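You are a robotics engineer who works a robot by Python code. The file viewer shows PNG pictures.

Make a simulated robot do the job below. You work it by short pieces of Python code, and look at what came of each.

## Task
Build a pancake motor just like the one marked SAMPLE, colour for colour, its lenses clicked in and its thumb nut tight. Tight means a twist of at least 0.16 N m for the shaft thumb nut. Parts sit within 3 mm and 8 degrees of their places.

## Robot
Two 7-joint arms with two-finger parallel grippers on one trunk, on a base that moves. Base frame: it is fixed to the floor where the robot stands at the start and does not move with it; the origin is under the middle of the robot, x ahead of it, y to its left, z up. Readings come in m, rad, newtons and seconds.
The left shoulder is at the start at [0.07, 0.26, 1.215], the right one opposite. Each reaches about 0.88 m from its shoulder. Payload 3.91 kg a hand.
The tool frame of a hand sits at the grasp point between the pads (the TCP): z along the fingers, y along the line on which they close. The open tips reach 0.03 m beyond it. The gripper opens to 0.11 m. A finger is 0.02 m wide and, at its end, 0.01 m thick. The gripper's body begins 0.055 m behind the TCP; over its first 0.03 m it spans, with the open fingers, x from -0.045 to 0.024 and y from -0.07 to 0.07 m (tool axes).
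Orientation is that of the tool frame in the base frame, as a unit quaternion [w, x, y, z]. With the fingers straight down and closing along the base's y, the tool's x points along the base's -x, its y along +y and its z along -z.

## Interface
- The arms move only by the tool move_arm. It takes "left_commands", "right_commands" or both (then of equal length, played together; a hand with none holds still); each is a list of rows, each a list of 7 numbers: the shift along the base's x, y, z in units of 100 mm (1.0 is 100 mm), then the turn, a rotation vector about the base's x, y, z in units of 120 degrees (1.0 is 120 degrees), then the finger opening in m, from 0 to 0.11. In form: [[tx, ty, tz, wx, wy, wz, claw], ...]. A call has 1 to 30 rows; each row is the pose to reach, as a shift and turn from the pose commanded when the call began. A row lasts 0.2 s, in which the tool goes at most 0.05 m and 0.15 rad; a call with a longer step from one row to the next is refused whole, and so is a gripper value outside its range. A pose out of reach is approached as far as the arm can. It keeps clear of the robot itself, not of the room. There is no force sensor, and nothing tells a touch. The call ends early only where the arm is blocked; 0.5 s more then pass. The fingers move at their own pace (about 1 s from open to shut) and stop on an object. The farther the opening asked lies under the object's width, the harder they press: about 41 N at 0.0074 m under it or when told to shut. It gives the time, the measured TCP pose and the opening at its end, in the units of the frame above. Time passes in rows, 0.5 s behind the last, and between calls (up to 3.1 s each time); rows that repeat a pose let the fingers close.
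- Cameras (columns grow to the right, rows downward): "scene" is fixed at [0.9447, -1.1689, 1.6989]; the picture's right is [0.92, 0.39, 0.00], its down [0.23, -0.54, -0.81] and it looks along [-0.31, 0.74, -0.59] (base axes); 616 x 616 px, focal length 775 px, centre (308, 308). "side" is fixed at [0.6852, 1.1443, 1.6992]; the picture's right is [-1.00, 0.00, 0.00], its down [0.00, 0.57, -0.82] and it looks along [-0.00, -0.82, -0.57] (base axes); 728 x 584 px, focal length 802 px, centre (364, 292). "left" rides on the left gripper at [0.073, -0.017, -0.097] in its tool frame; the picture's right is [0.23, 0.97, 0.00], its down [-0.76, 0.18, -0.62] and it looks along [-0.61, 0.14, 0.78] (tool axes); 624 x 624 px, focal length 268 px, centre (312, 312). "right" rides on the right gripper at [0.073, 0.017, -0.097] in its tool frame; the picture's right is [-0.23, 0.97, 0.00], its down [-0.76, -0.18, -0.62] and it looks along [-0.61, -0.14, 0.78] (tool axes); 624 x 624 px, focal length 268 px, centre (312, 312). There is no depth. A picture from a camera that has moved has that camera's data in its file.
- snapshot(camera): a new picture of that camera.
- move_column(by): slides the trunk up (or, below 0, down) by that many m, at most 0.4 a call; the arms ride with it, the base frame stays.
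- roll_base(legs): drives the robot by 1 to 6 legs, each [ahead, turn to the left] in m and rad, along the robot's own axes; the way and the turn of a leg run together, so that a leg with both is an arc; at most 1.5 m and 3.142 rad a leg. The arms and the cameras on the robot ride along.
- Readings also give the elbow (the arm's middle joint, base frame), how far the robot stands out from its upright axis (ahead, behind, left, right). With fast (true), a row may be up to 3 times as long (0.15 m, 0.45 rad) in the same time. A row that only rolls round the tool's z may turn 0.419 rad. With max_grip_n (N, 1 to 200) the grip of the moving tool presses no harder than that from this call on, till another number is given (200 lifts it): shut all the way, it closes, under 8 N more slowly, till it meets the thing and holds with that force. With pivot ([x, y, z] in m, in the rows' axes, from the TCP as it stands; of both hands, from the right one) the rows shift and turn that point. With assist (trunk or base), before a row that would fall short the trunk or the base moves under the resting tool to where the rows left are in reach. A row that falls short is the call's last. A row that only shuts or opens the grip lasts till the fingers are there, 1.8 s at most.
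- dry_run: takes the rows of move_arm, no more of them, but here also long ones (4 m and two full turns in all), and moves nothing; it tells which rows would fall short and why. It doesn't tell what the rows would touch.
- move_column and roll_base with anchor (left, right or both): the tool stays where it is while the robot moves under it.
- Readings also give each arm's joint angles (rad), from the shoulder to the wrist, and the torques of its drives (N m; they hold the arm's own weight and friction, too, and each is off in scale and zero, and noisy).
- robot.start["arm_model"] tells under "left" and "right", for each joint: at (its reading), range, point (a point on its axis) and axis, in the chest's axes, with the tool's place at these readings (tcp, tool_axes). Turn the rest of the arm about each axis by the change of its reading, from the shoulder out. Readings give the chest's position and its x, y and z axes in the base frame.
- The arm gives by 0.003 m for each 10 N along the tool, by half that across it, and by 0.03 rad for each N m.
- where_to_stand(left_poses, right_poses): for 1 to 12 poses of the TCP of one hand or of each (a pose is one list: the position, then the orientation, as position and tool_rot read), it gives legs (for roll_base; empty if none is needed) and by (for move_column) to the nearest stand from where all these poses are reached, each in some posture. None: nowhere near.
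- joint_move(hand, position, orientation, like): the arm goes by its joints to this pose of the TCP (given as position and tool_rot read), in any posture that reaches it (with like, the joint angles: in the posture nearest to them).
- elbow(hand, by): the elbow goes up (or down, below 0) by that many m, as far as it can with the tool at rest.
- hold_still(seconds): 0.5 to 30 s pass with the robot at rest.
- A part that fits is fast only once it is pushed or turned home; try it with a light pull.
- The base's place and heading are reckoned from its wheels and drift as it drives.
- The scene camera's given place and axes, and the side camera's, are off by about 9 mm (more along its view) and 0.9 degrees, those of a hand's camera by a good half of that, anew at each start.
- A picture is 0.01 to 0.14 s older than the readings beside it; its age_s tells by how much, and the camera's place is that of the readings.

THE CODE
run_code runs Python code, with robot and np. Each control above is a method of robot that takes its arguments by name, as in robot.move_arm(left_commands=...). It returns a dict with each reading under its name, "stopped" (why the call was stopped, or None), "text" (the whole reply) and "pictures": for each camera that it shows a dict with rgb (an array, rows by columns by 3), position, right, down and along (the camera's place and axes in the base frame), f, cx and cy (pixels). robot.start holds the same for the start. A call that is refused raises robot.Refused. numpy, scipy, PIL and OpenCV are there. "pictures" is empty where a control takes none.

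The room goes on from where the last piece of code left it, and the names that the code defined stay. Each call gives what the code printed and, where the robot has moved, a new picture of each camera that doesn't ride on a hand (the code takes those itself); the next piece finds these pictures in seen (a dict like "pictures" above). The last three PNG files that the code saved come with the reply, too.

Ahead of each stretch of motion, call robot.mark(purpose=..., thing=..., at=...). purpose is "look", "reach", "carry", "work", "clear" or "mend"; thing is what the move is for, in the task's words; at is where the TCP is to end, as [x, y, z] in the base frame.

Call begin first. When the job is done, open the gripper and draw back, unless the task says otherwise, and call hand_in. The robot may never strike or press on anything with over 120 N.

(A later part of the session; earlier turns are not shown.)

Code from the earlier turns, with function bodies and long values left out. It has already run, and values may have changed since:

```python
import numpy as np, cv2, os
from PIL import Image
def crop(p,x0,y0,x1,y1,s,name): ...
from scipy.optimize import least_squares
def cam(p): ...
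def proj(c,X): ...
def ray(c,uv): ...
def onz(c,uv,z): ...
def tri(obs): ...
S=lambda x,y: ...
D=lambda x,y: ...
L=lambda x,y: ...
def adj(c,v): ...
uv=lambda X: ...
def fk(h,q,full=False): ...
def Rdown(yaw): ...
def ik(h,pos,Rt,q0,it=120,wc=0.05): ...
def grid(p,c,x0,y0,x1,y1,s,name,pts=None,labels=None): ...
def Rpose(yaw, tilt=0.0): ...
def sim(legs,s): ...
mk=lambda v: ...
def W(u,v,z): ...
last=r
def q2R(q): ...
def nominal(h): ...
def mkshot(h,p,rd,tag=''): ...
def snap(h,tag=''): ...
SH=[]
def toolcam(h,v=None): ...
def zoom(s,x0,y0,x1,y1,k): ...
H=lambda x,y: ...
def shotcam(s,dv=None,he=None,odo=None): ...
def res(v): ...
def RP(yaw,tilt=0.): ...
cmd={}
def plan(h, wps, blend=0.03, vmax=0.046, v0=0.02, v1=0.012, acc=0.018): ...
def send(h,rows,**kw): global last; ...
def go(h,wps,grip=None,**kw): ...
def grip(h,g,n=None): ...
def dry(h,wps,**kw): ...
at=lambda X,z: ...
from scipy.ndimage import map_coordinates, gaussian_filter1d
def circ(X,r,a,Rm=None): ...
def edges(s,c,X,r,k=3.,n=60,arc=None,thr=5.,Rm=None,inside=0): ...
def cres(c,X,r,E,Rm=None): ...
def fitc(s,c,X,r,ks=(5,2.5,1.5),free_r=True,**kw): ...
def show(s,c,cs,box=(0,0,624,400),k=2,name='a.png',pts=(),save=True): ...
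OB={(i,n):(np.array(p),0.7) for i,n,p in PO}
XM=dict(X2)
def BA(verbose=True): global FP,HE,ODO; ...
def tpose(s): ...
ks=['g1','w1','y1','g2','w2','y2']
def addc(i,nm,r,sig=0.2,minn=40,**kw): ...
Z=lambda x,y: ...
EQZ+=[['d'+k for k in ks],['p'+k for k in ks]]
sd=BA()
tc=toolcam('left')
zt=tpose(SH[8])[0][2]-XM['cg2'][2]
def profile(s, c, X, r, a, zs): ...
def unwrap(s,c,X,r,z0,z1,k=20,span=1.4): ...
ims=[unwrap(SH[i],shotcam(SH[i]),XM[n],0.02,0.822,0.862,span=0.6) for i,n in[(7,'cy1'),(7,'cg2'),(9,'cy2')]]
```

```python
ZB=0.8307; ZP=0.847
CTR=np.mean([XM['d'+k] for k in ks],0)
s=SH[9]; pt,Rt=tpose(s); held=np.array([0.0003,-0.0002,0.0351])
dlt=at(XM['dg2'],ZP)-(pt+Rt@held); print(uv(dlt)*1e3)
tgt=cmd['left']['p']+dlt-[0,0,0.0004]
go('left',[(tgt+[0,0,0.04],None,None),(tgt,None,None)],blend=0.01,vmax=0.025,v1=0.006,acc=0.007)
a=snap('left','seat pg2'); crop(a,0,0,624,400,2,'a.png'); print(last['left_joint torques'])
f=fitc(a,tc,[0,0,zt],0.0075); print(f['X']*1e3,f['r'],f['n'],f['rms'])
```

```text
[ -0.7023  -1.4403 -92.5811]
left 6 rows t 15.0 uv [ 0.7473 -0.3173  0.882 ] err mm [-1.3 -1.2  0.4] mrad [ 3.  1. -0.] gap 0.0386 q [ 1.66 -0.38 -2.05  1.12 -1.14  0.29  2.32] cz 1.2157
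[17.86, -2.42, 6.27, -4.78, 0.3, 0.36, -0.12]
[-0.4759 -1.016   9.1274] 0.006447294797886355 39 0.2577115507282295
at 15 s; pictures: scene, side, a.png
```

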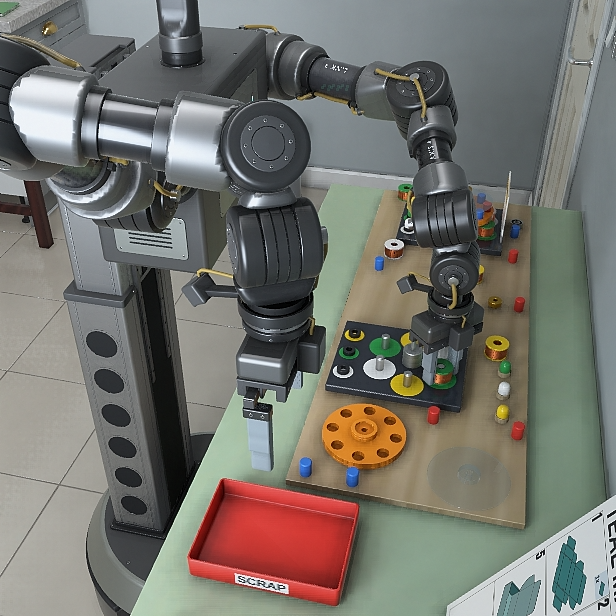

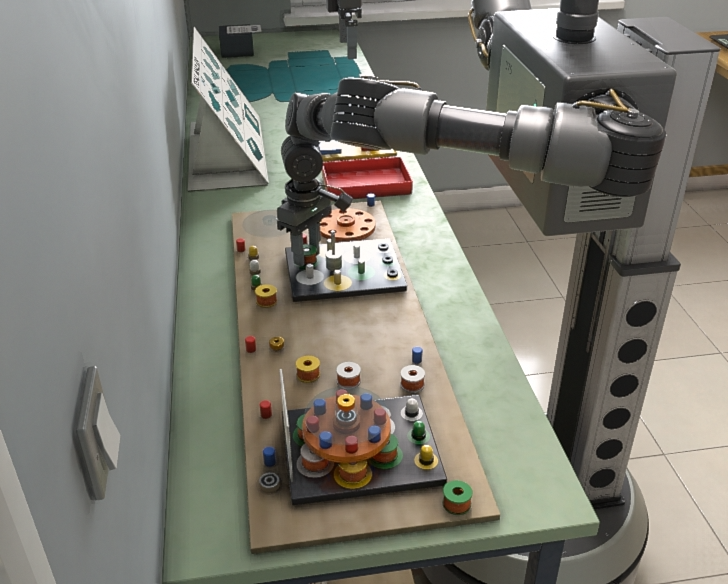

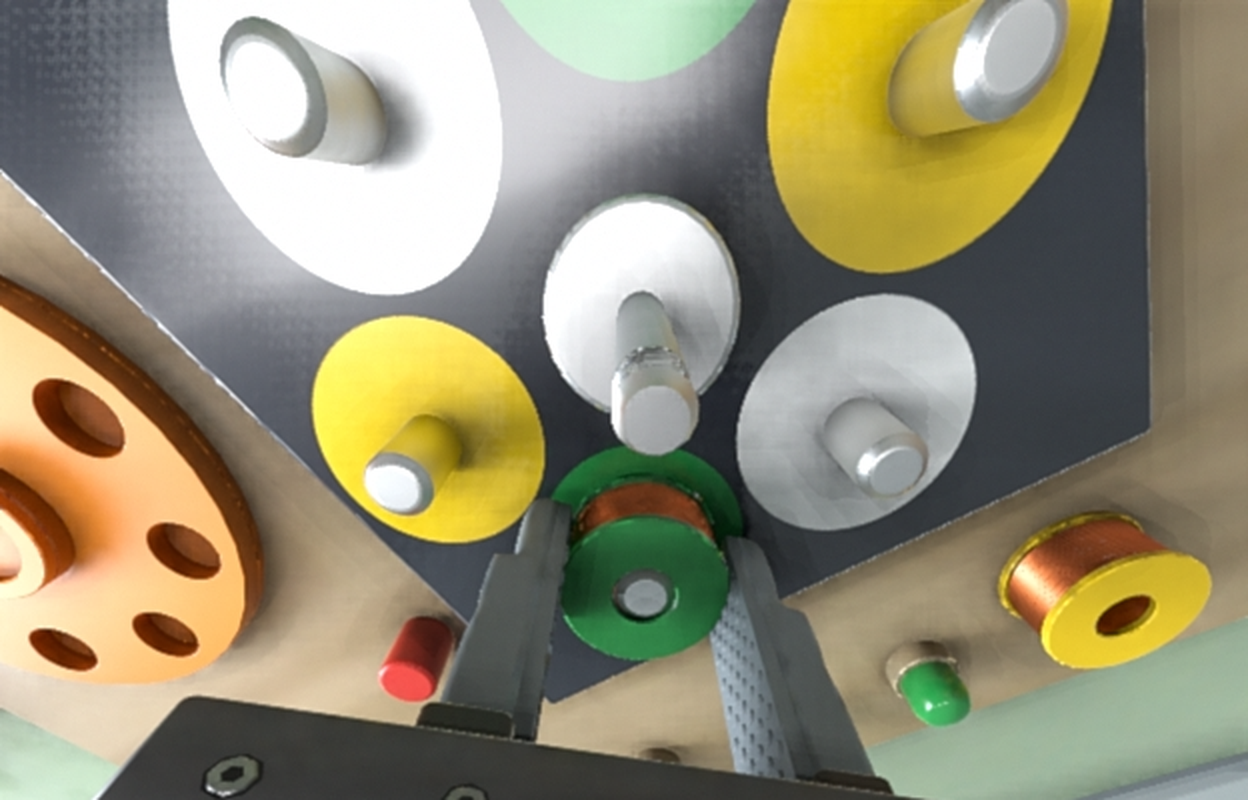

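```python
OFF={'left':[],'right':[]}
def logoff(s): OFF[s['h']].append((s['cmd'].copy(),tpose(s)[0]-s['cmd']))
def offat(h,p):
    if not OFF[h]: return np.zeros(3)
    Pp=np.array([a for a,b in OFF[h]]);E=np.array([b for a,b in OFF[h]]); w=1/(np.linalg.norm(Pp-p,axis=1)+0.03)**3*np.linspace(.5,1,len(Pp))
    return w@E/w.sum()
_mk=mkshot
def snap(h,tag=''):
    s=_mk(h,robot.snapshot(camera=h)['pictures'][h],last,tag)
    if h in cmd: s['cmd']=cmd[h]['p'].copy(); s['tq']=np.array(last[h+'_joint torques'])
    return s
for i,u in[(6,(0.84,0.0394,0.94)),(7,(0.8406,0.0392,0.8664)),(9,(0.748,-0.3158,0.975))]: SH[i]['cmd']=W(*u); logoff(SH[i])
for k in('y1','w2'): addc(10,'d'+k,0.0272,0.15,40,n=80)
for k in('w1','y2'): addc(10,'d'+k,0.0272,0.4,25,n=80)
addc(10,'cy2',0.0073,0.4,30,ks=(4,2,1.5))
for n,p in dict(py1=(396,484),pw2=(893,468),shaft=(657,420),pg2=(645,595)).items(): OB[(10,n)]=(H(*p),0.6)
XM['hub']=at(CTR,0.877)
for i in(9,10): f=addc(i,'hub',0.016,0.3,30); print(f and f['r'])
sd=BA(False)
for n in ['shaft','hub','dy1','dw2','pw2']: print(n,uv(XM[n]),sd[n]*1e3)
def leave(h,g,thing,zup):
    robot.mark(purpose='clear',thing=thing,at=at(cmd[h]['p'],zup).tolist()); grip(h,g)
def reach(h,X,z,R,g,thing,zup,zin=None,via=(),**kw):
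    T=at(X,z); T=T-offat(h,T); zin=zup if zin is None else zin
    robot.mark(purpose='reach',thing=thing,at=at(X,z).tolist())
    return go(h,[(at(cmd[h]['p'],zup),None,None)]+list(via)+[(at(T,zin),R,g),(T,None,None)],**dict(dict(blend=0.04),**kw))
leave('left',0.052,'green coil',0.96)
reach('left',XM['cw2'],0.867,RP(-45),0.052,'white coil',0.965,0.94)
b=snap('left','down cw2'); logoff(b)
f=fitc(b,toolcam('left'),[0,0,tpose(b)[0][2]-0.8567],0.0075); print(f['X']*1e3,f['r'],f['n'],f['rms'])
crop(b,0,0,624,400,2,'a.png')
```

```text
0.015749234943681873
0.01586376399573158
cost 51.8 n 609 
HE [-2.2855 -3.2956  3.8814  4.0666  3.2373  7.86    0.6888 -2.506   0.3101  3.8885 -2.1913 -2.9327] 
sd [0.446  0.2793 0.8698 1.326  1.7265 1.2367 0.5006 0.3659 0.8679 2.0899 2.4602 1.7066] 
odo [-0.0024  0.0016  0.0033] fp [0.0097 0.0007 0.0299]
shaft [ 0.6964 -0.2884  0.9276] [0.5055 0.3549 1.2489]
hub [ 0.6969 -0.2888  0.8727] [0.5576 0.3598 2.7249]
dy1 [ 0.6963 -0.3467  0.8471] [0.4658 0.4034 0.9359]
dw2 [ 0.7467 -0.2597  0.847 ] [0.4464 0.3329 0.9298]
pw2 [ 0.7468 -0.2595  0.8715] [0.538  0.4099 1.0594]
left 1 rows t 16.3 uv [ 0.7473 -0.3173  0.882 ] err mm [-1.3 -0.1  1.4] mrad [ 3.  1. -0.] gap 0.0525 q [ 1.66 -0.38 -2.05  1.12 -1.14  0.29  2.33] cz 1.2157
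left 13 rows t 19.7 uv [0.7158 0.04   0.8672] err mm [-1.8 -0.5  0.2] mrad [ 0.  4. -0.] gap 0.0525 q [ 1.71  0.56 -2.12  1.96 -1.09 -0.06  2.13] cz 1.2129
[ 0.2085 -0.4705 10.4482] 0.007354115236371409 57 0.2527064061384752
at 20 s; pictures: scene, side, a.png
```

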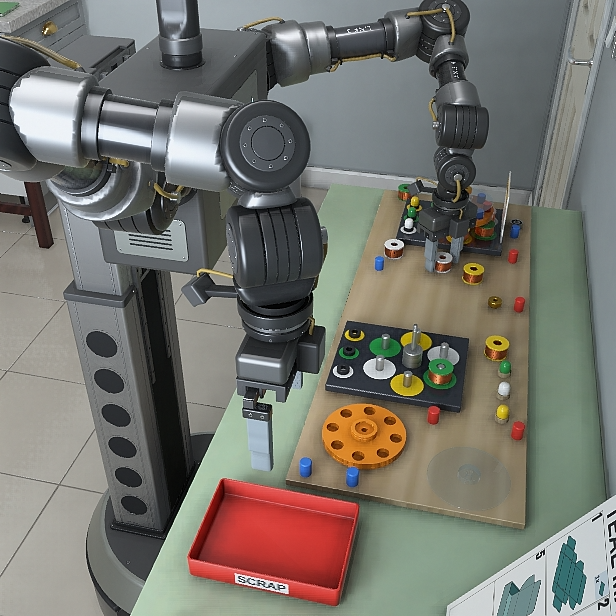

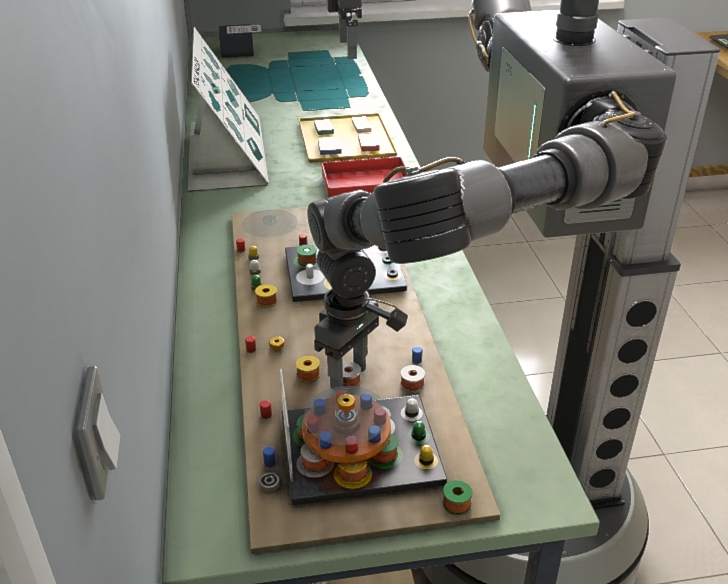

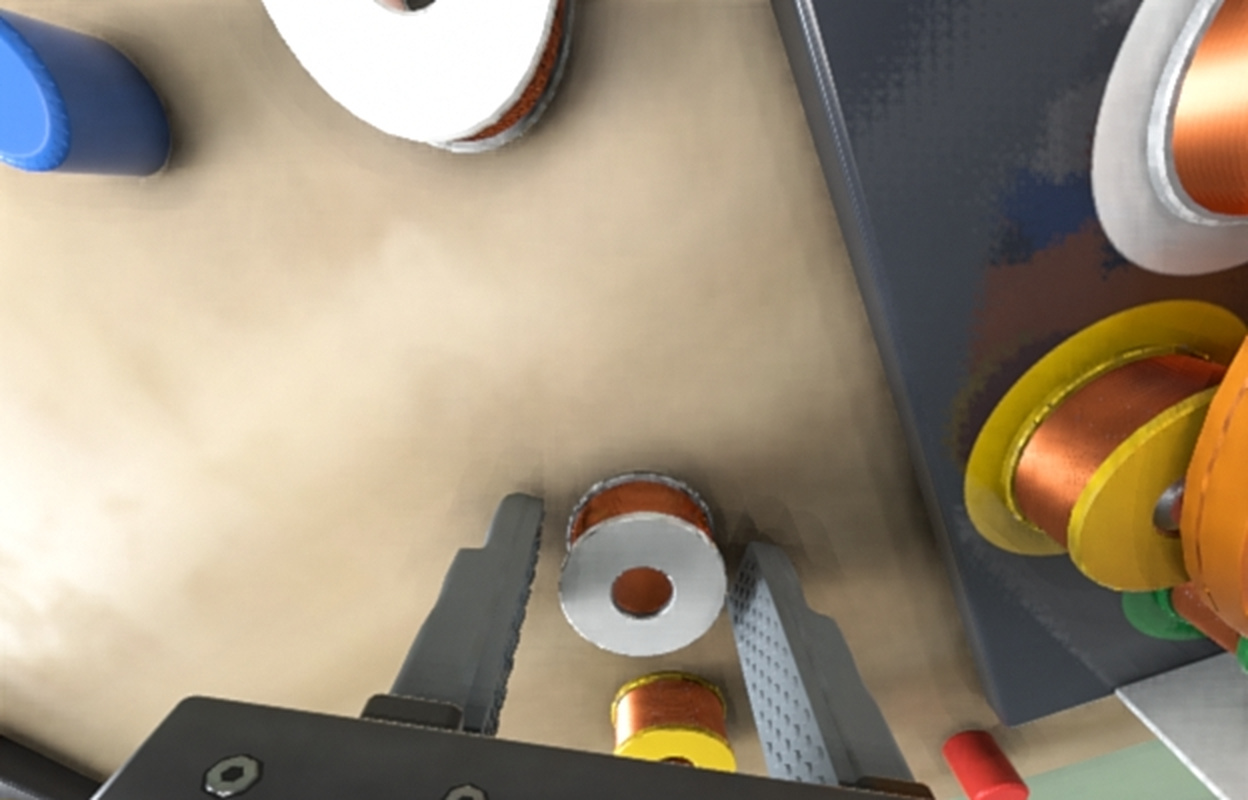

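```python
def reg(s,feats,ks=(3.5,2,1.5),sp=0.0006,sr=0.001):
    dv=np.zeros(6)
    for k in ks:
        c=shotcam(s,dv); Es=[(X,r,edges(s,c,X,r,k,n=80,**kw)) for X,r,kw in feats]; Es=[e for e in Es if len(e[2])>5]
        def f(v):
            c=shotcam(s,v[:6]); e=np.concatenate([cres(c,X,r+v[6+j],E) for j,(X,r,E) in enumerate(Es)]); fs=0.3*k/1.5
            e=np.sign(e)*fs*np.sqrt(np.log1p((e/fs)**2))
            return np.r_[e/0.5,v[:3]/sp,v[3:6]/sr,v[6:]/0.0001]
        o=least_squares(f,np.r_[dv,np.zeros(len(Es))],x_scale=1e-3); dv=o.x[:6]
    s['dv']=dv; c=shotcam(s); e=[cres(c,X,r+o.x[6+j],E) for j,(X,r,E) in enumerate(Es)]
    print('reg',np.round(uv(dv[:3])*1e3,2),np.round(dv[3:]*1e3,1),'inl',[(int((np.abs(x)<.5).sum()),len(x)) for x in e])
    return sum(int((np.abs(x)<.5).sum()) for x in e)
CTR=np.mean([XM['d'+k] for k in ks],0); ZP=CTR[2]
ang=dict(g2=-30,w2=30,y2=90,g1=150,w1=210,y1=270)
PA=np.mean([(np.arctan2(*(XM['d'+k]-CTR)[1::-1])-np.radians(ang[k])+np.pi)%(2*np.pi)-np.pi for k in ks]); print(np.degrees(PA),uv(CTR))
POST={k:CTR+0.058*np.array([np.cos(PA+np.radians(a)),np.sin(PA+np.radians(a)),0]) for k,a in ang.items()}
placed={'g2'}
def platefeats():
    F=[(POST[k],0.0272,{}) for k in ks]
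    return F
def inhand(s,z,r,x0=(0,0),**kw):
    f=fitc(s,toolcam(s['h']),[x0[0],x0[1],z],r,**kw); print('in hand',np.round(f['X']*1e3,2),round(f['r']*1e3,2),f['n'],round(f['rms'],2)); return f
def carry(h,X,z,R,thing,zup,zin=None,zfin=None,via=(),**kw):
    T=at(X,z); T=T-offat(h,T); zin=zup if zin is None else zin
    robot.mark(purpose='carry',thing=thing,at=at(X,z if zfin is None else zfin).tolist())
    return go(h,[(at(cmd[h]['p'],zup),None,None)]+list(via)+[(at(T,zin),R,None),(T,None,None)],**dict(dict(blend=0.035),**kw))
def coil(h,k,thing,R,zup=0.945,via=(),zin=None):
    zt=tpose(SH[-1])[0][2]-0.8567
    grip(h,0.0,18)
    carry(h,POST[k],ZP+0.026+zt+0.036,R,thing,zup,zin,zfin=ZP+0.026+zt,via=via)
    s=snap(h,'hover '+k); n=reg(s,platefeats()); f=inhand(s,zt,0.0074); logoff(s)
    pt,Rt=tpose(s); dlt=POST[k]-(pt+Rt@(f['X']+[0,0,0.026])); print('delta',uv(dlt)*1e3)
    if n<60 or f['n']<30 or np.linalg.norm(dlt[:2])>0.004: crop(s,0,0,624,400,2,'a.png'); raise RuntimeError('check')
    T=cmd[h]['p']+dlt-[0,0,0.0004]
    go(h,[(T+[0,0,0.03],None,None),(T,None,None)],blend=0.003,vmax=0.016,v0=0.008,v1=0.006,acc=0.005)
    s=snap(h,'seat '+k); reg(s,platefeats()); g=inhand(s,zt,0.02,f['X']); pt,Rt=tpose(s); print('top vs seat',uv(pt+Rt@g['X']-POST[k]-[0,0,.026])*1e3)
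    placed.add(k); crop(s,0,0,624,400,2,'a.png')
coil('left','w2','white coil',RP(-45))
```

```text
8.665552673133325 [ 0.6963 -0.2886  0.847 ]
left 1 rows t 21.1 uv [0.7158 0.04   0.8672] err mm [-1.4 -0.6 -0. ] mrad [ 0.  4. -0.] gap 0.0392 q [ 1.71  0.56 -2.12  1.96 -1.09 -0.06  2.13] cz 1.2129
left 11 rows t 23.7 uv [ 0.747  -0.2594  0.9198] err mm [-1.   0.  -0.3] mrad [ 0.  4. -0.] gap 0.0392 q [ 1.74 -0.19 -1.98  1.39 -1.17  0.24  2.38] cz 1.2162
reg [ 0.01 -0.02 -0.54] [ 0.4 -0.4  0.2] inl [(62, 62), (80, 80), (66, 70), (39, 48), (52, 68), (80, 80)]
in hand [ 0.73 -0.16 10.45] 7.22 52 0.24
delta [  1.6043  -0.6487 -35.9809]
left 4 rows t 24.8 uv [ 0.7486 -0.2601  0.8834] err mm [-2.2  0.2  0.2] mrad [ 0.  4. -0.] gap 0.0392 q [ 1.67 -0.21 -2.01  1.34 -1.14  0.2   2.35] cz 1.2162
reg [-0.28 -0.37 -0.41] [ 0.  -0.9  1.1] inl [(52, 52), (70, 72), (56, 62), (39, 49), (46, 61), (80, 80)]
in hand [ 1.1  -0.28 10.45] 20.25 44 0.3
top vs seat [-0.5201  0.0308 -0.006 ]
at 25 s; pictures: scene, side, a.png
```

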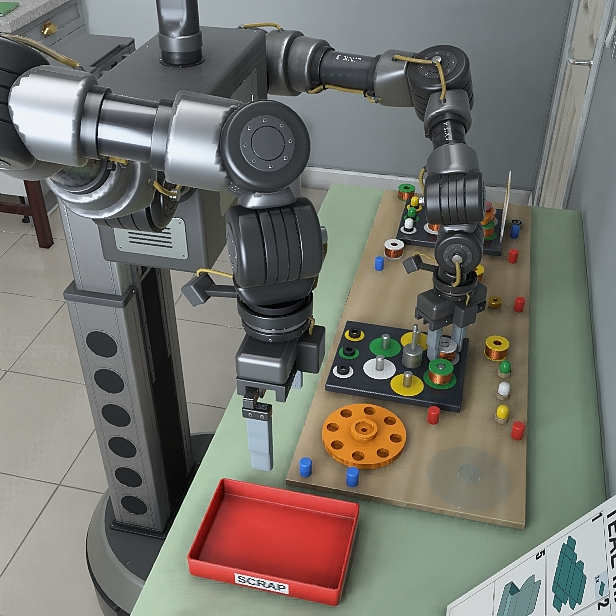

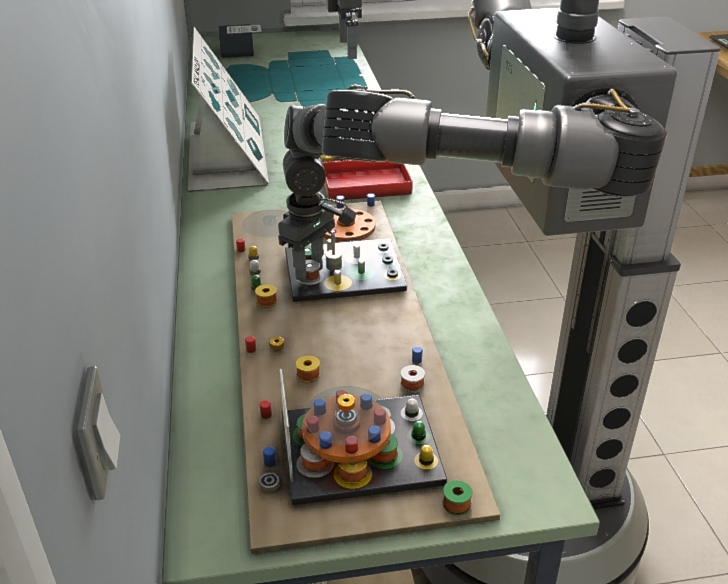

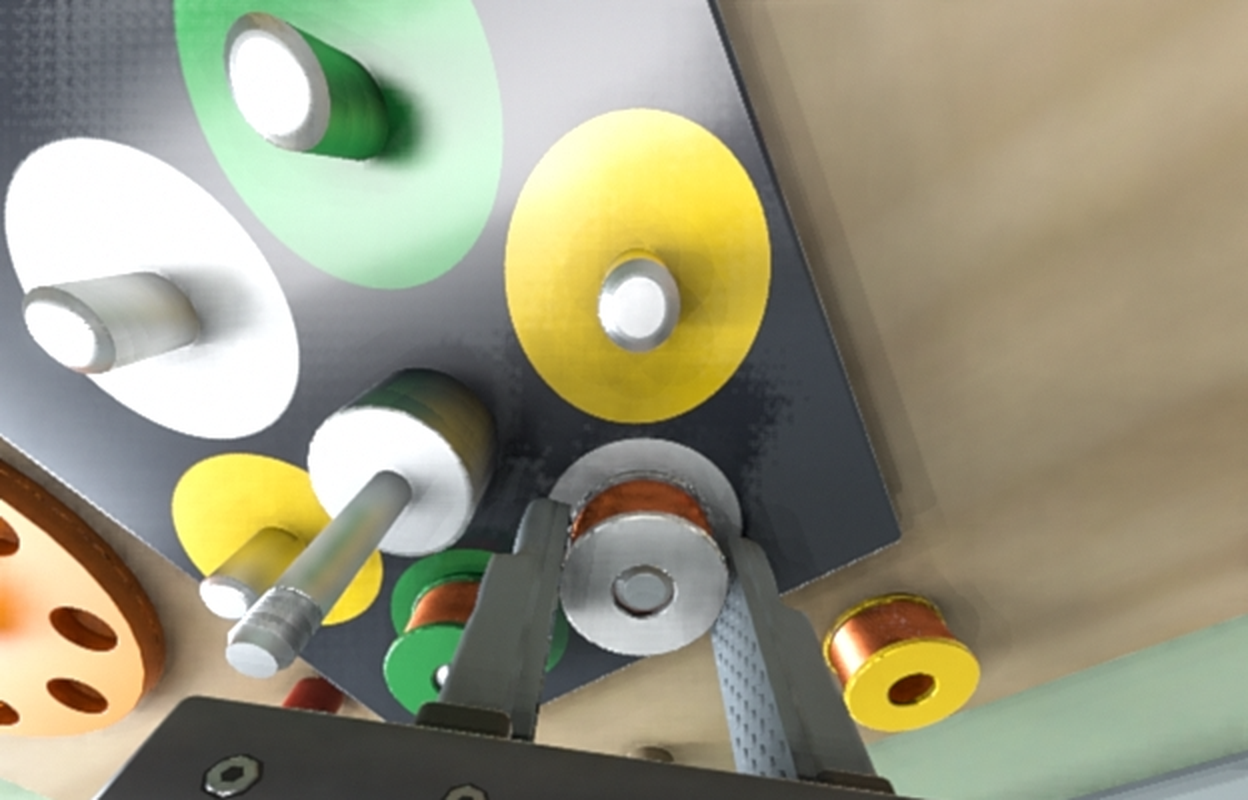

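```python
def atcoil(h,n):
    b=snap(h,'down '+n); logoff(b); f=inhand(b,tpose(b)[0][2]-0.8567,0.0074)
    if f['n']<30 or np.abs(f['X'][:2]).max()>0.003: crop(b,0,0,624,400,2,'a.png'); raise RuntimeError('check')
leave('left',0.052,'white coil',0.95)
reach('left',XM['cy1'],0.867,RP(-45),0.052,'yellow coil',0.945,0.925)
atcoil('left','cy1')
coil('left','y2','yellow coil',RP(-45))
```

```text
left 1 rows t 25.6 uv [ 0.7486 -0.2601  0.8834] err mm [-1.9 -0.1 -0. ] mrad [ 0.  4. -0.] gap 0.0522 q [ 1.67 -0.21 -2.01  1.34 -1.14  0.2   2.35] cz 1.2157
left 10 rows t 28.1 uv [0.7793 0.0124 0.8671] err mm [-2.1 -0.3 -0.3] mrad [ 0.  4. -0.] gap 0.0522 q [ 1.7   0.42 -2.14  1.68 -1.05  0.07  2.02] cz 1.2181
in hand [-1.17  0.92 10.96] 7.45 56 0.28
left 1 rows t 29.2 uv [0.7793 0.0124 0.8671] err mm [-1.7  0.1 -0.6] mrad [ 0.  4. -0.] gap 0.0396 q [ 1.7   0.42 -2.14  1.68 -1.05  0.06  2.02] cz 1.218
left 10 rows t 31.7 uv [ 0.6976 -0.2305  0.9203] err mm [-1.8 -2.2  0.6] mrad [ 0.  4. -0.] gap 0.0391 q [ 1.75 -0.1  -1.94  1.68 -1.17  0.14  2.56] cz 1.216
reg [ 0.43  0.07 -0.66] [ 0.8 -0.8  0.4] inl [(80, 80), (77, 79), (59, 65), (31, 38), (15, 29), (60, 65)]
in hand [-0.94 -0.05 10.96] 7.38 47 0.23
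delta [ -0.4388   2.0907 -36.6729]
left 4 rows t 32.7 uv [ 0.6972 -0.2284  0.8832] err mm [-1.6 -2.   0.6] mrad [1. 2. 1.] gap 0.0391 q [ 1.68 -0.11 -1.98  1.65 -1.14  0.08  2.53] cz 1.216
reg [-0.56 -0.05  0.11] [ 0.4 -0.4  0.6] inl [(79, 80), (74, 76), (36, 40), (14, 22), (35, 53), (39, 54)]
in hand [-0.88  0.11 10.96] 20.24 39 0.24
top vs seat [ 0.3074  0.0999 -0.1171]
at 33 s; pictures: scene, side, a.png
```

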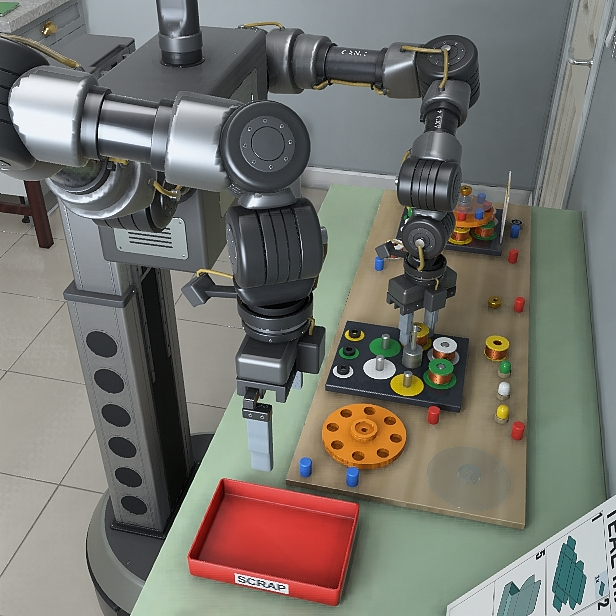

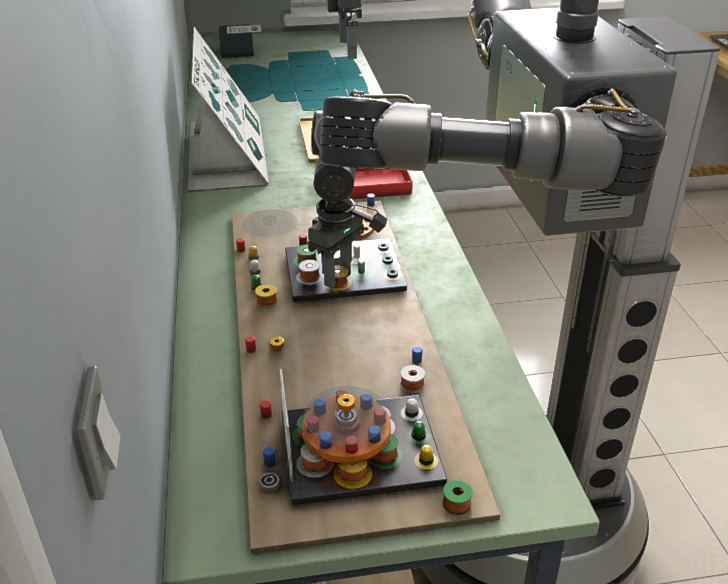

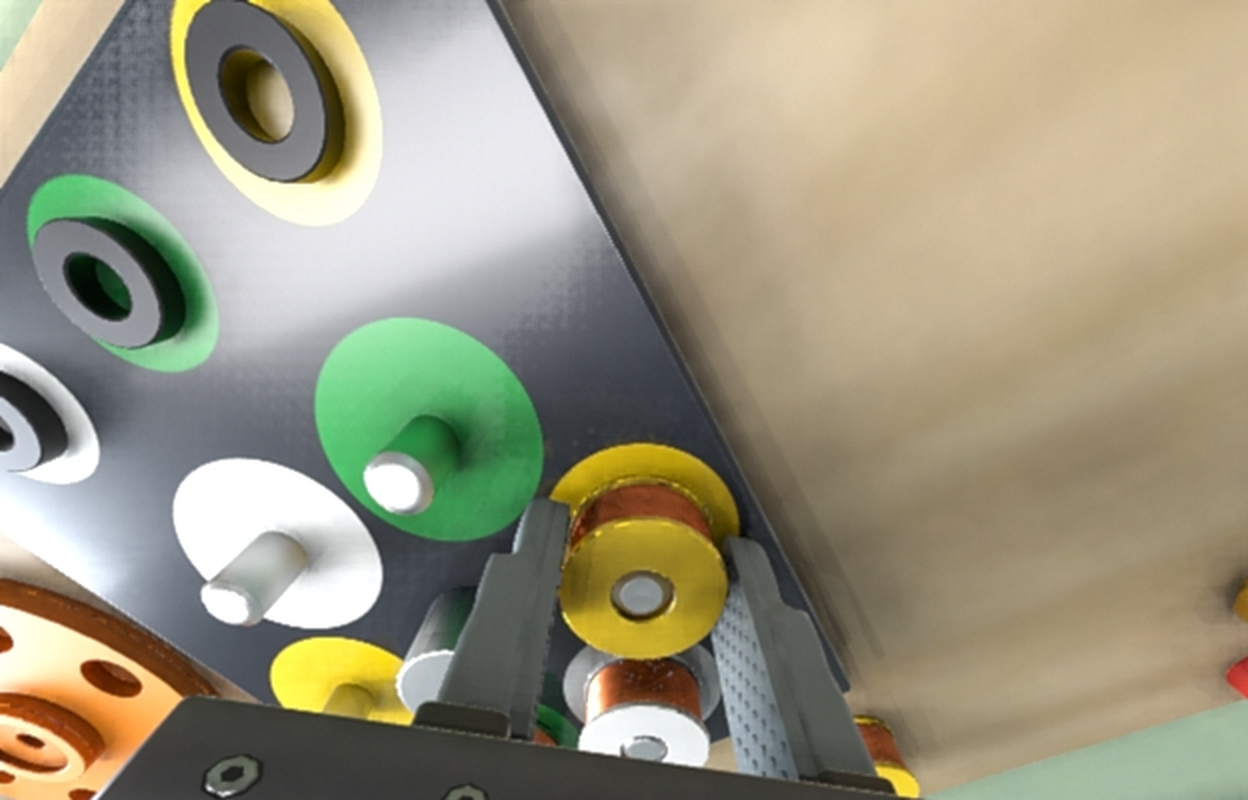

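```python
for k in 'ygw': XM['e'+k]=at(XM['s'+k],ZP)
for i in (len(SH)-2,len(SH)-1):
  for k in 'ygw':
    for n,rr in(('e',0.017),('s',0.011),('s',0.005)):
        f=fitc(SH[i],shotcam(SH[i]),XM[n+k],rr,ks=(6,3,1.5))
        if f: print(i,n+k,uv(f['X']),round(f['r']*1e3,2),f['n'],round(f['rms'],2))
def platefeats():
    return [(POST[k],0.0272,{}) for k in ks]
leave('left',0.052,'yellow coil',0.95)
reach('left',XM['cw1'],0.867,RP(-45),0.052,'white coil',0.945,0.925)
atcoil('left','cw1')
crop(SH[-1],0,0,624,400,2,'b.png')
coil('left','w1','white coil',RP(-45),zup=0.95)
```

```text
15 ey [ 0.5883 -0.2386  0.847 ] 17.24 60 0.11
15 sy [ 0.588  -0.2387  0.8544] 10.68 52 0.25
15 sy [ 0.588  -0.2387  0.8544] 5.7 54 0.19
15 eg [ 0.5882 -0.2887  0.847 ] 17.11 59 0.12
15 sg [ 0.588  -0.2891  0.8541] 10.76 53 0.26
15 sg [ 0.5881 -0.289   0.8541] 5.74 54 0.16
15 ew [ 0.5881 -0.3387  0.847 ] 17.24 53 0.13
15 sw [ 0.588  -0.3393  0.8542] 10.74 51 0.24
15 sw [ 0.588  -0.3393  0.8542] 5.73 60 0.19
16 ey [ 0.5883 -0.2386  0.847 ] 17.22 44 0.13
16 sy [ 0.5881 -0.2388  0.8544] 10.61 45 0.17
16 sy [ 0.5881 -0.2388  0.8544] 5.8 50 0.23
16 eg [ 0.5882 -0.2887  0.847 ] 17.1 52 0.17
16 sg [ 0.5878 -0.2891  0.8541] 10.68 54 0.27
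16 sg [ 0.588  -0.2893  0.8541] 5.75 60 0.22
16 ew [ 0.5882 -0.3386  0.847 ] 17.26 30 0.1
16 sw [ 0.5876 -0.3397  0.8542] 11.13 20 0.17
16 sw [ 0.5874 -0.3398  0.8542] 6.29 13 0.07
left 1 rows t 33.3 uv [ 0.6972 -0.2284  0.8832] err mm [-0.6 -0.5  0.2] mrad [3. 1. 1.] gap 0.0515 q [ 1.68 -0.11 -1.98  1.65 -1.14  0.08  2.53] cz 1.216
left 11 rows t 36.0 uv [0.6134 0.0653 0.8669] err mm [-2.6  1.   0.7] mrad [3. 1. 1.] gap 0.0515 q [ 1.68  0.7  -2.12  2.34 -1.16 -0.26  2.34] cz 1.2144
in hand [-2.5   0.24 10.98] 7.41 56 0.26
left 1 rows t 37.1 uv [0.6134 0.0653 0.8669] err mm [-2.3  1.   1.2] mrad [3. 1. 1.] gap 0.0392 q [ 1.68  0.7  -2.12  2.34 -1.16 -0.26  2.34] cz 1.2144
left 13 rows t 40.2 uv [ 0.6471 -0.3168  0.92  ] err mm [-3.4  1.   1.6] mrad [3. 1. 1.] gap 0.0395 q [ 1.78 -0.34 -1.92  1.59 -1.16  0.19  2.71] cz 1.2135
reg [ 0.98 -0.94  0.04] [-0.4 -0.8  1.1] inl [(80, 80), (55, 67), (30, 44), (34, 46), (36, 56), (58, 63)]
in hand [-2.24 -0.18 10.98] 7.39 55 0.26
delta [ -0.9256   1.3772 -37.5214]
left 5 rows t 41.5 uv [ 0.6462 -0.3154  0.8821] err mm [-0.7  0.4  1.5] mrad [ 5.  2. -0.] gap 0.0395 q [ 1.67 -0.34 -1.95  1.54 -1.16  0.11  2.67] cz 1.2147
reg [-0.97 -0.23 -0.41] [-0.4 -0.6  1. ] inl [(80, 80), (41, 59), (54, 63), (23, 38), (36, 47), (59, 64)]
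in hand [-1.51 -0.14 10.98] 20.49 44 0.22
top vs seat [-0.3566  0.2178 -0.4019]
at 42 s; pictures: scene, side, b.png, a.png
```

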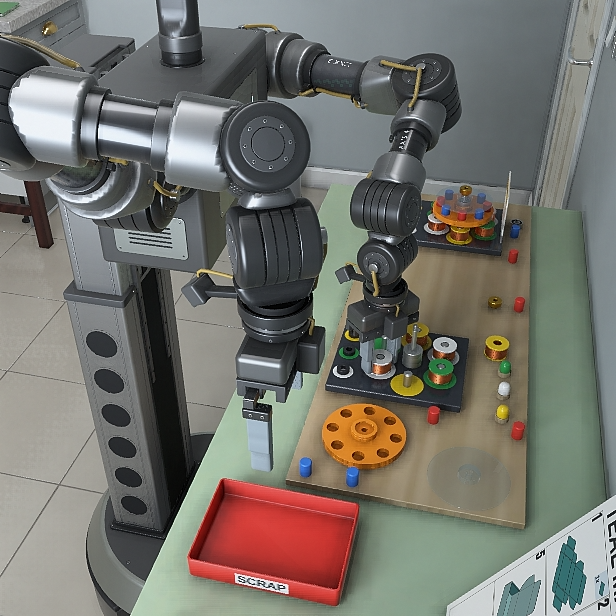

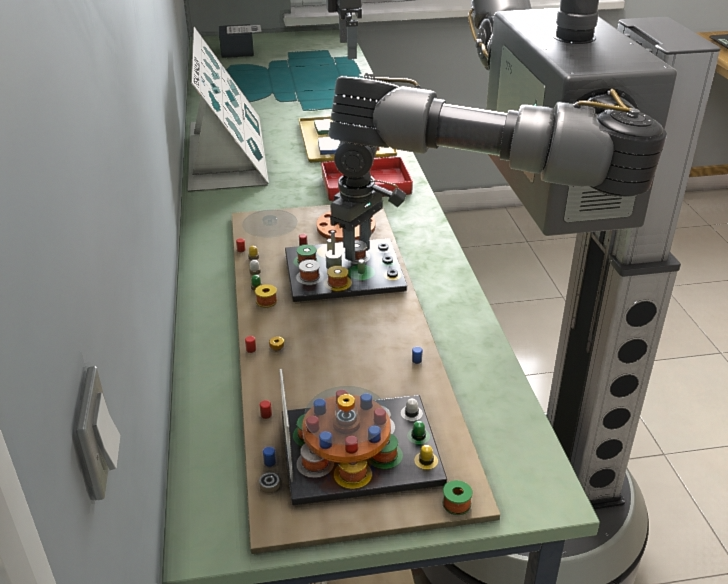

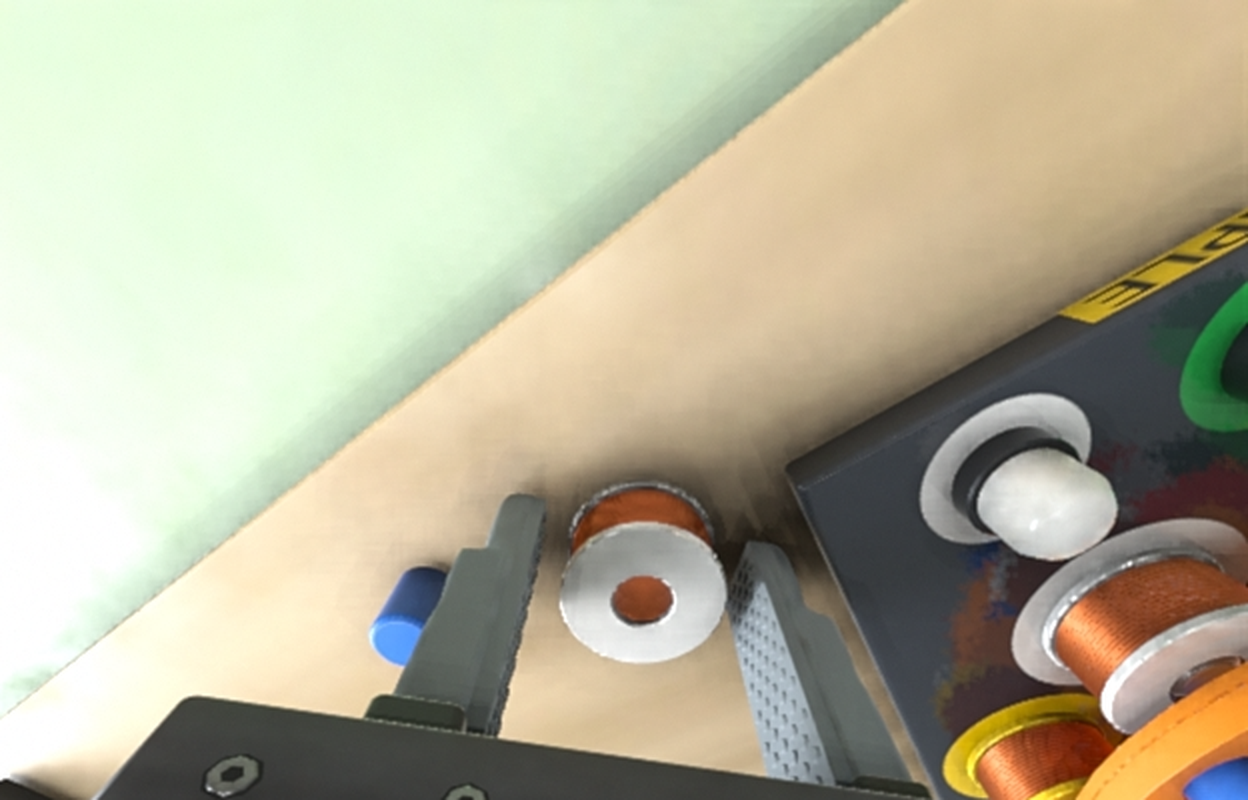

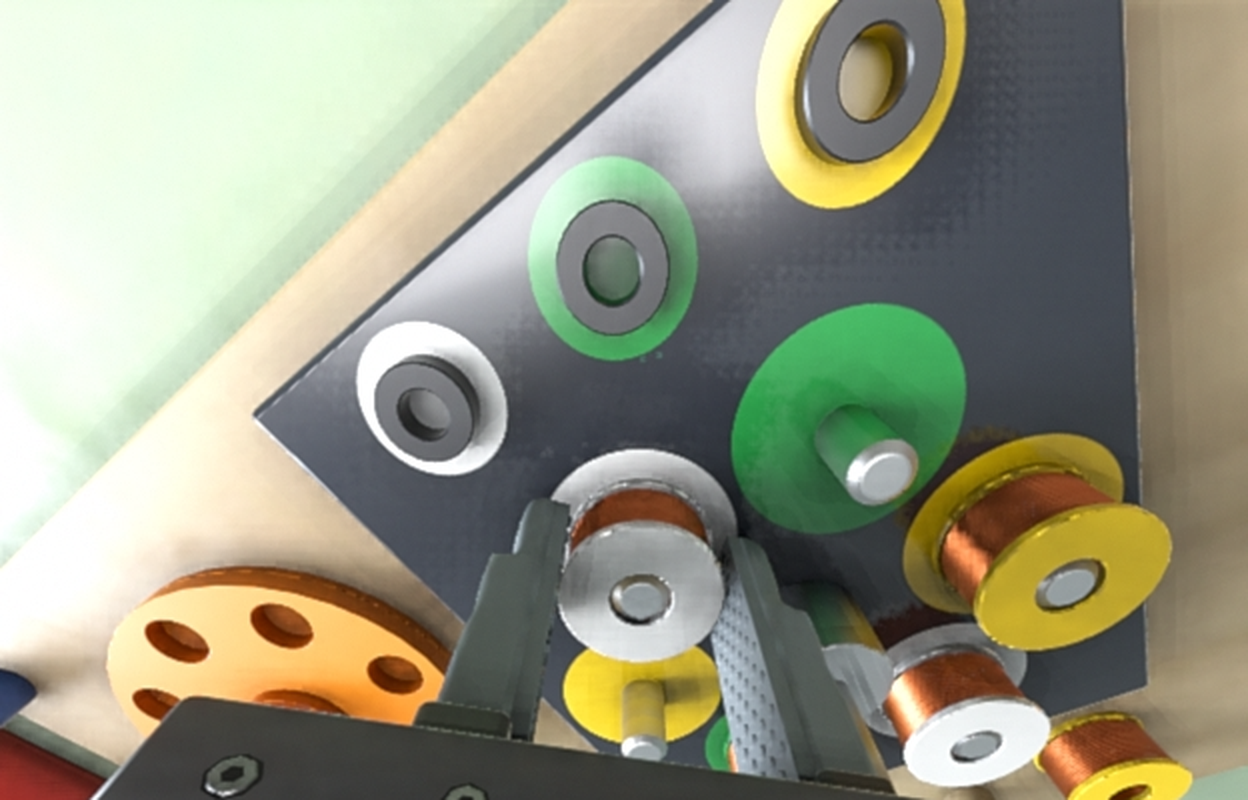

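```python
ex=np.array([np.cos(PA),np.sin(PA),0]); ey=np.array([-np.sin(PA),np.cos(PA),0])
SOCK={k:CTR-0.108*ex+y*ey for k,y in zip('ygw',(0.05,0,-0.05))}; print([uv(x) for x in SOCK.values()])
def platefeats(): return [(POST[k],0.0272,{}) for k in ks]+[(SOCK[k],0.0172,{}) for k in SOCK]
dry('left',[(at(cmd['left']['p'],0.95),None,None),(at(XM['cg1'],0.94),RP(-35),None),(at(XM['cg1'],0.867),None,None)])
```

```text
[array([ 0.5884, -0.2384,  0.847 ]), array([ 0.5883, -0.2884,  0.847 ]), array([ 0.5882, -0.3384,  0.847 ])]
every row is in reach
at 42 s; pictures: scene, side
```

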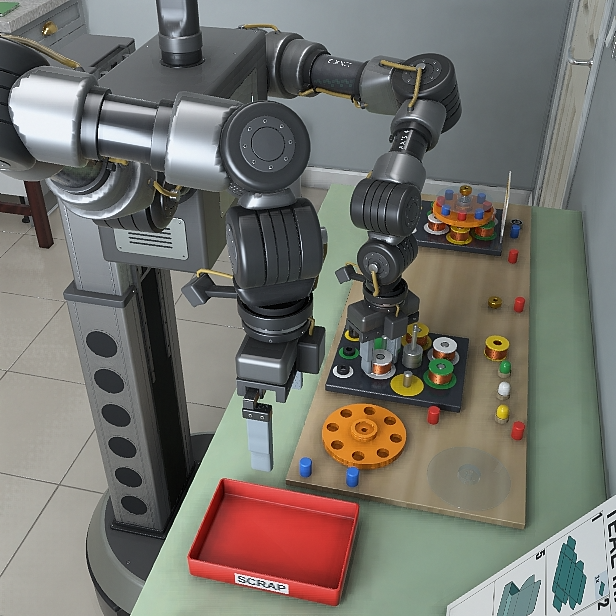

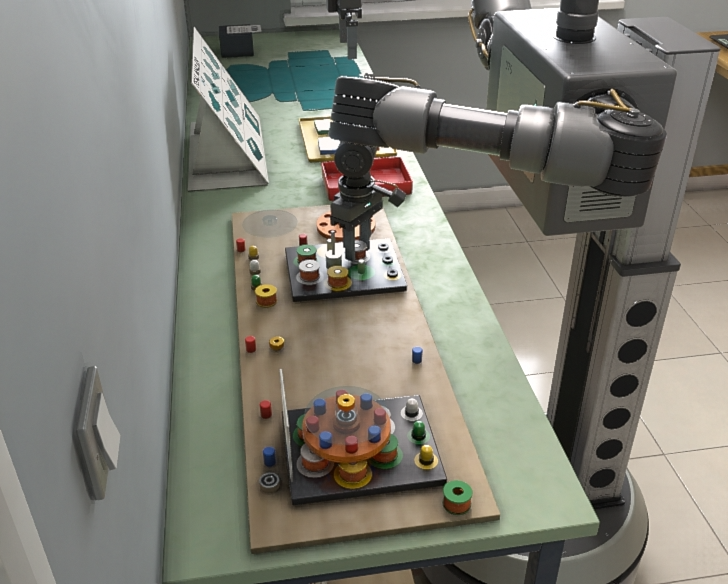

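```python
leave('left',0.052,'white coil',0.95)
reach('left',XM['cg1'],0.867,RP(-35),0.052,'green coil',0.95,0.94)
atcoil('left','cg1')
crop(SH[-1],0,0,624,400,2,'b.png')
```

```text
left 1 rows t 42.3 uv [ 0.6462 -0.3154  0.8821] err mm [-0.6  0.   1.3] mrad [ 5.  2. -0.] gap 0.0524 q [ 1.67 -0.35 -1.95  1.54 -1.16  0.11  2.67] cz 1.2147
left 19 rows t 46.7 uv [0.6047 0.3185 0.8666] err mm [-1.4 -1.4  0.4] mrad [0. 0. 2.] gap 0.0524 q [ 1.83  1.37 -2.21  1.98 -1.19 -0.11  1.53] cz 1.216
in hand [-0.29  1.25 10.13] 7.4 54 0.25
at 47 s; pictures: scene, side, b.png
```

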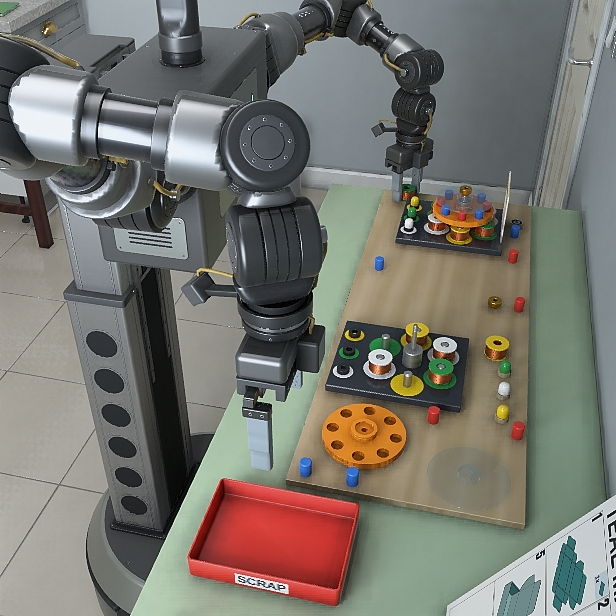

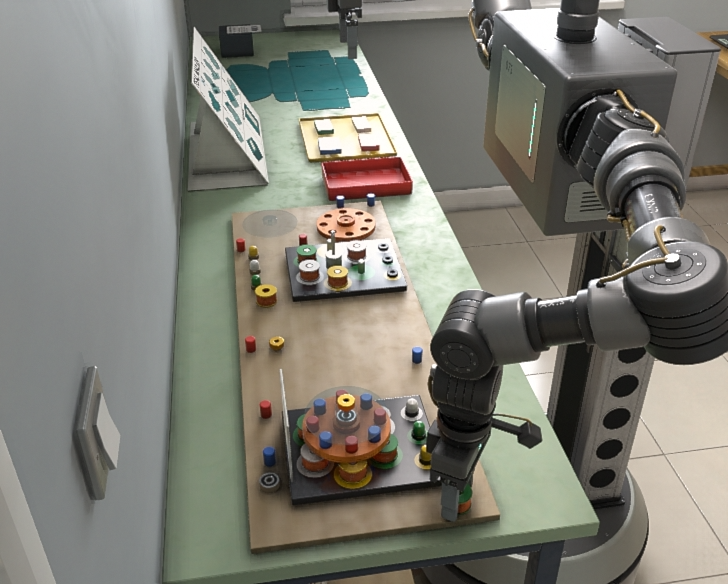

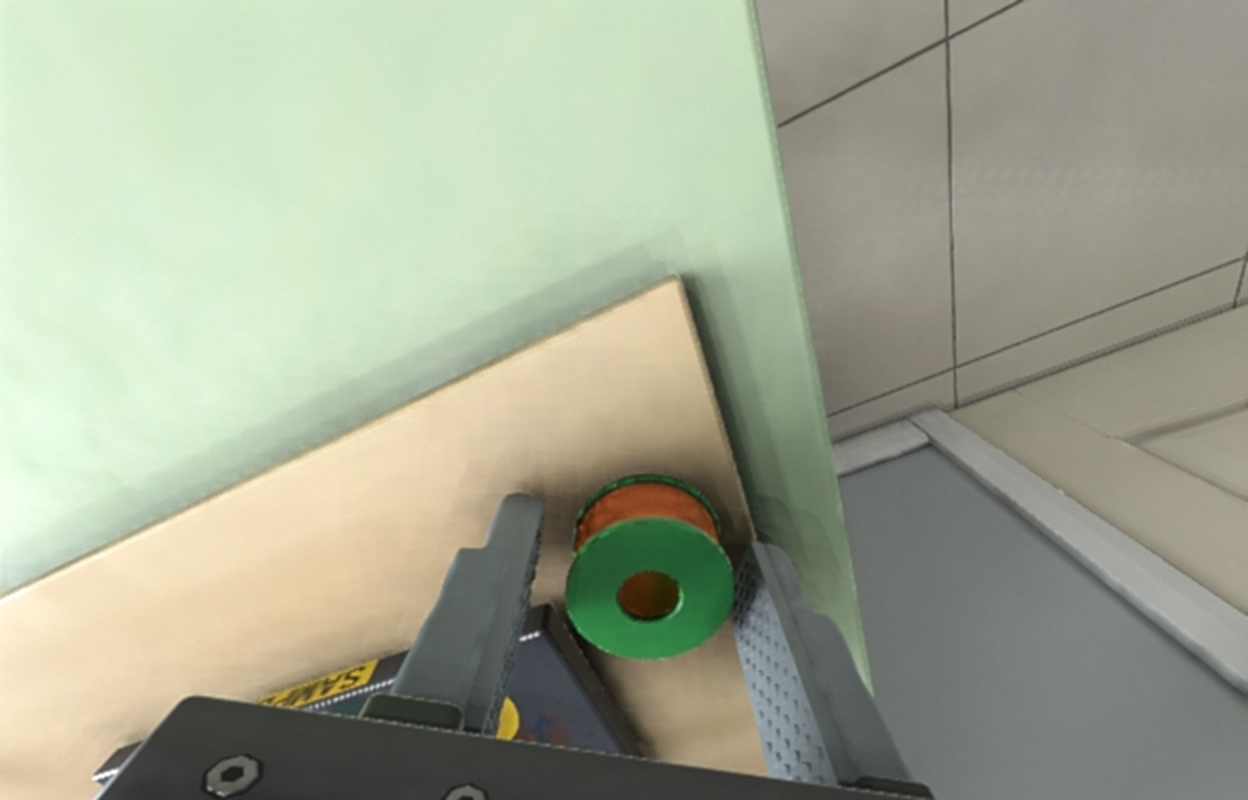

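```python
coil('left','g1','green coil',RP(-35),zup=0.95)
```

```text
left 1 rows t 47.9 uv [0.6047 0.3185 0.8666] err mm [-1.1 -1.5  0.2] mrad [0. 0. 2.] gap 0.0384 q [ 1.82  1.37 -2.21  1.98 -1.19 -0.11  1.53] cz 1.216
left 17 rows t 51.8 uv [ 0.6475 -0.2587  0.9184] err mm [-0.2 -1.5  0.2] mrad [-3. -1.  4.] gap 0.0384 q [ 1.74 -0.18 -1.9   1.77 -1.19  0.09  2.9 ] cz 1.2166
reg [-0.4  -0.22 -0.37] [ 0.5 -0.6 -0.5] inl [(53, 59), (40, 48), (38, 48), (47, 58), (40, 52), (34, 42), (80, 80), (80, 80), (80, 80)]
in hand [-0.19 -0.03 10.13] 7.46 48 0.3
delta [ -0.927    0.5512 -35.3331]
left 4 rows t 53.0 uv [ 0.6466 -0.2582  0.8826] err mm [-1.1 -0.9 -0.5] mrad [ 1. -3.  4.] gap 0.0384 q [ 1.67 -0.2  -1.95  1.73 -1.17  0.03  2.88] cz 1.2166
reg [ 0.19 -1.31  0.18] [-0.3 -0.7 -0.6] inl [(41, 48), (32, 39), (19, 26), (4, 10), (19, 35), (41, 50), (80, 80), (80, 80), (73, 80)]
in hand [ 0.24 -0.04 10.13] 20.41 44 0.29
top vs seat [-0.2423 -0.3967 -0.8688]
at 53 s; pictures: scene, side, a.png
```

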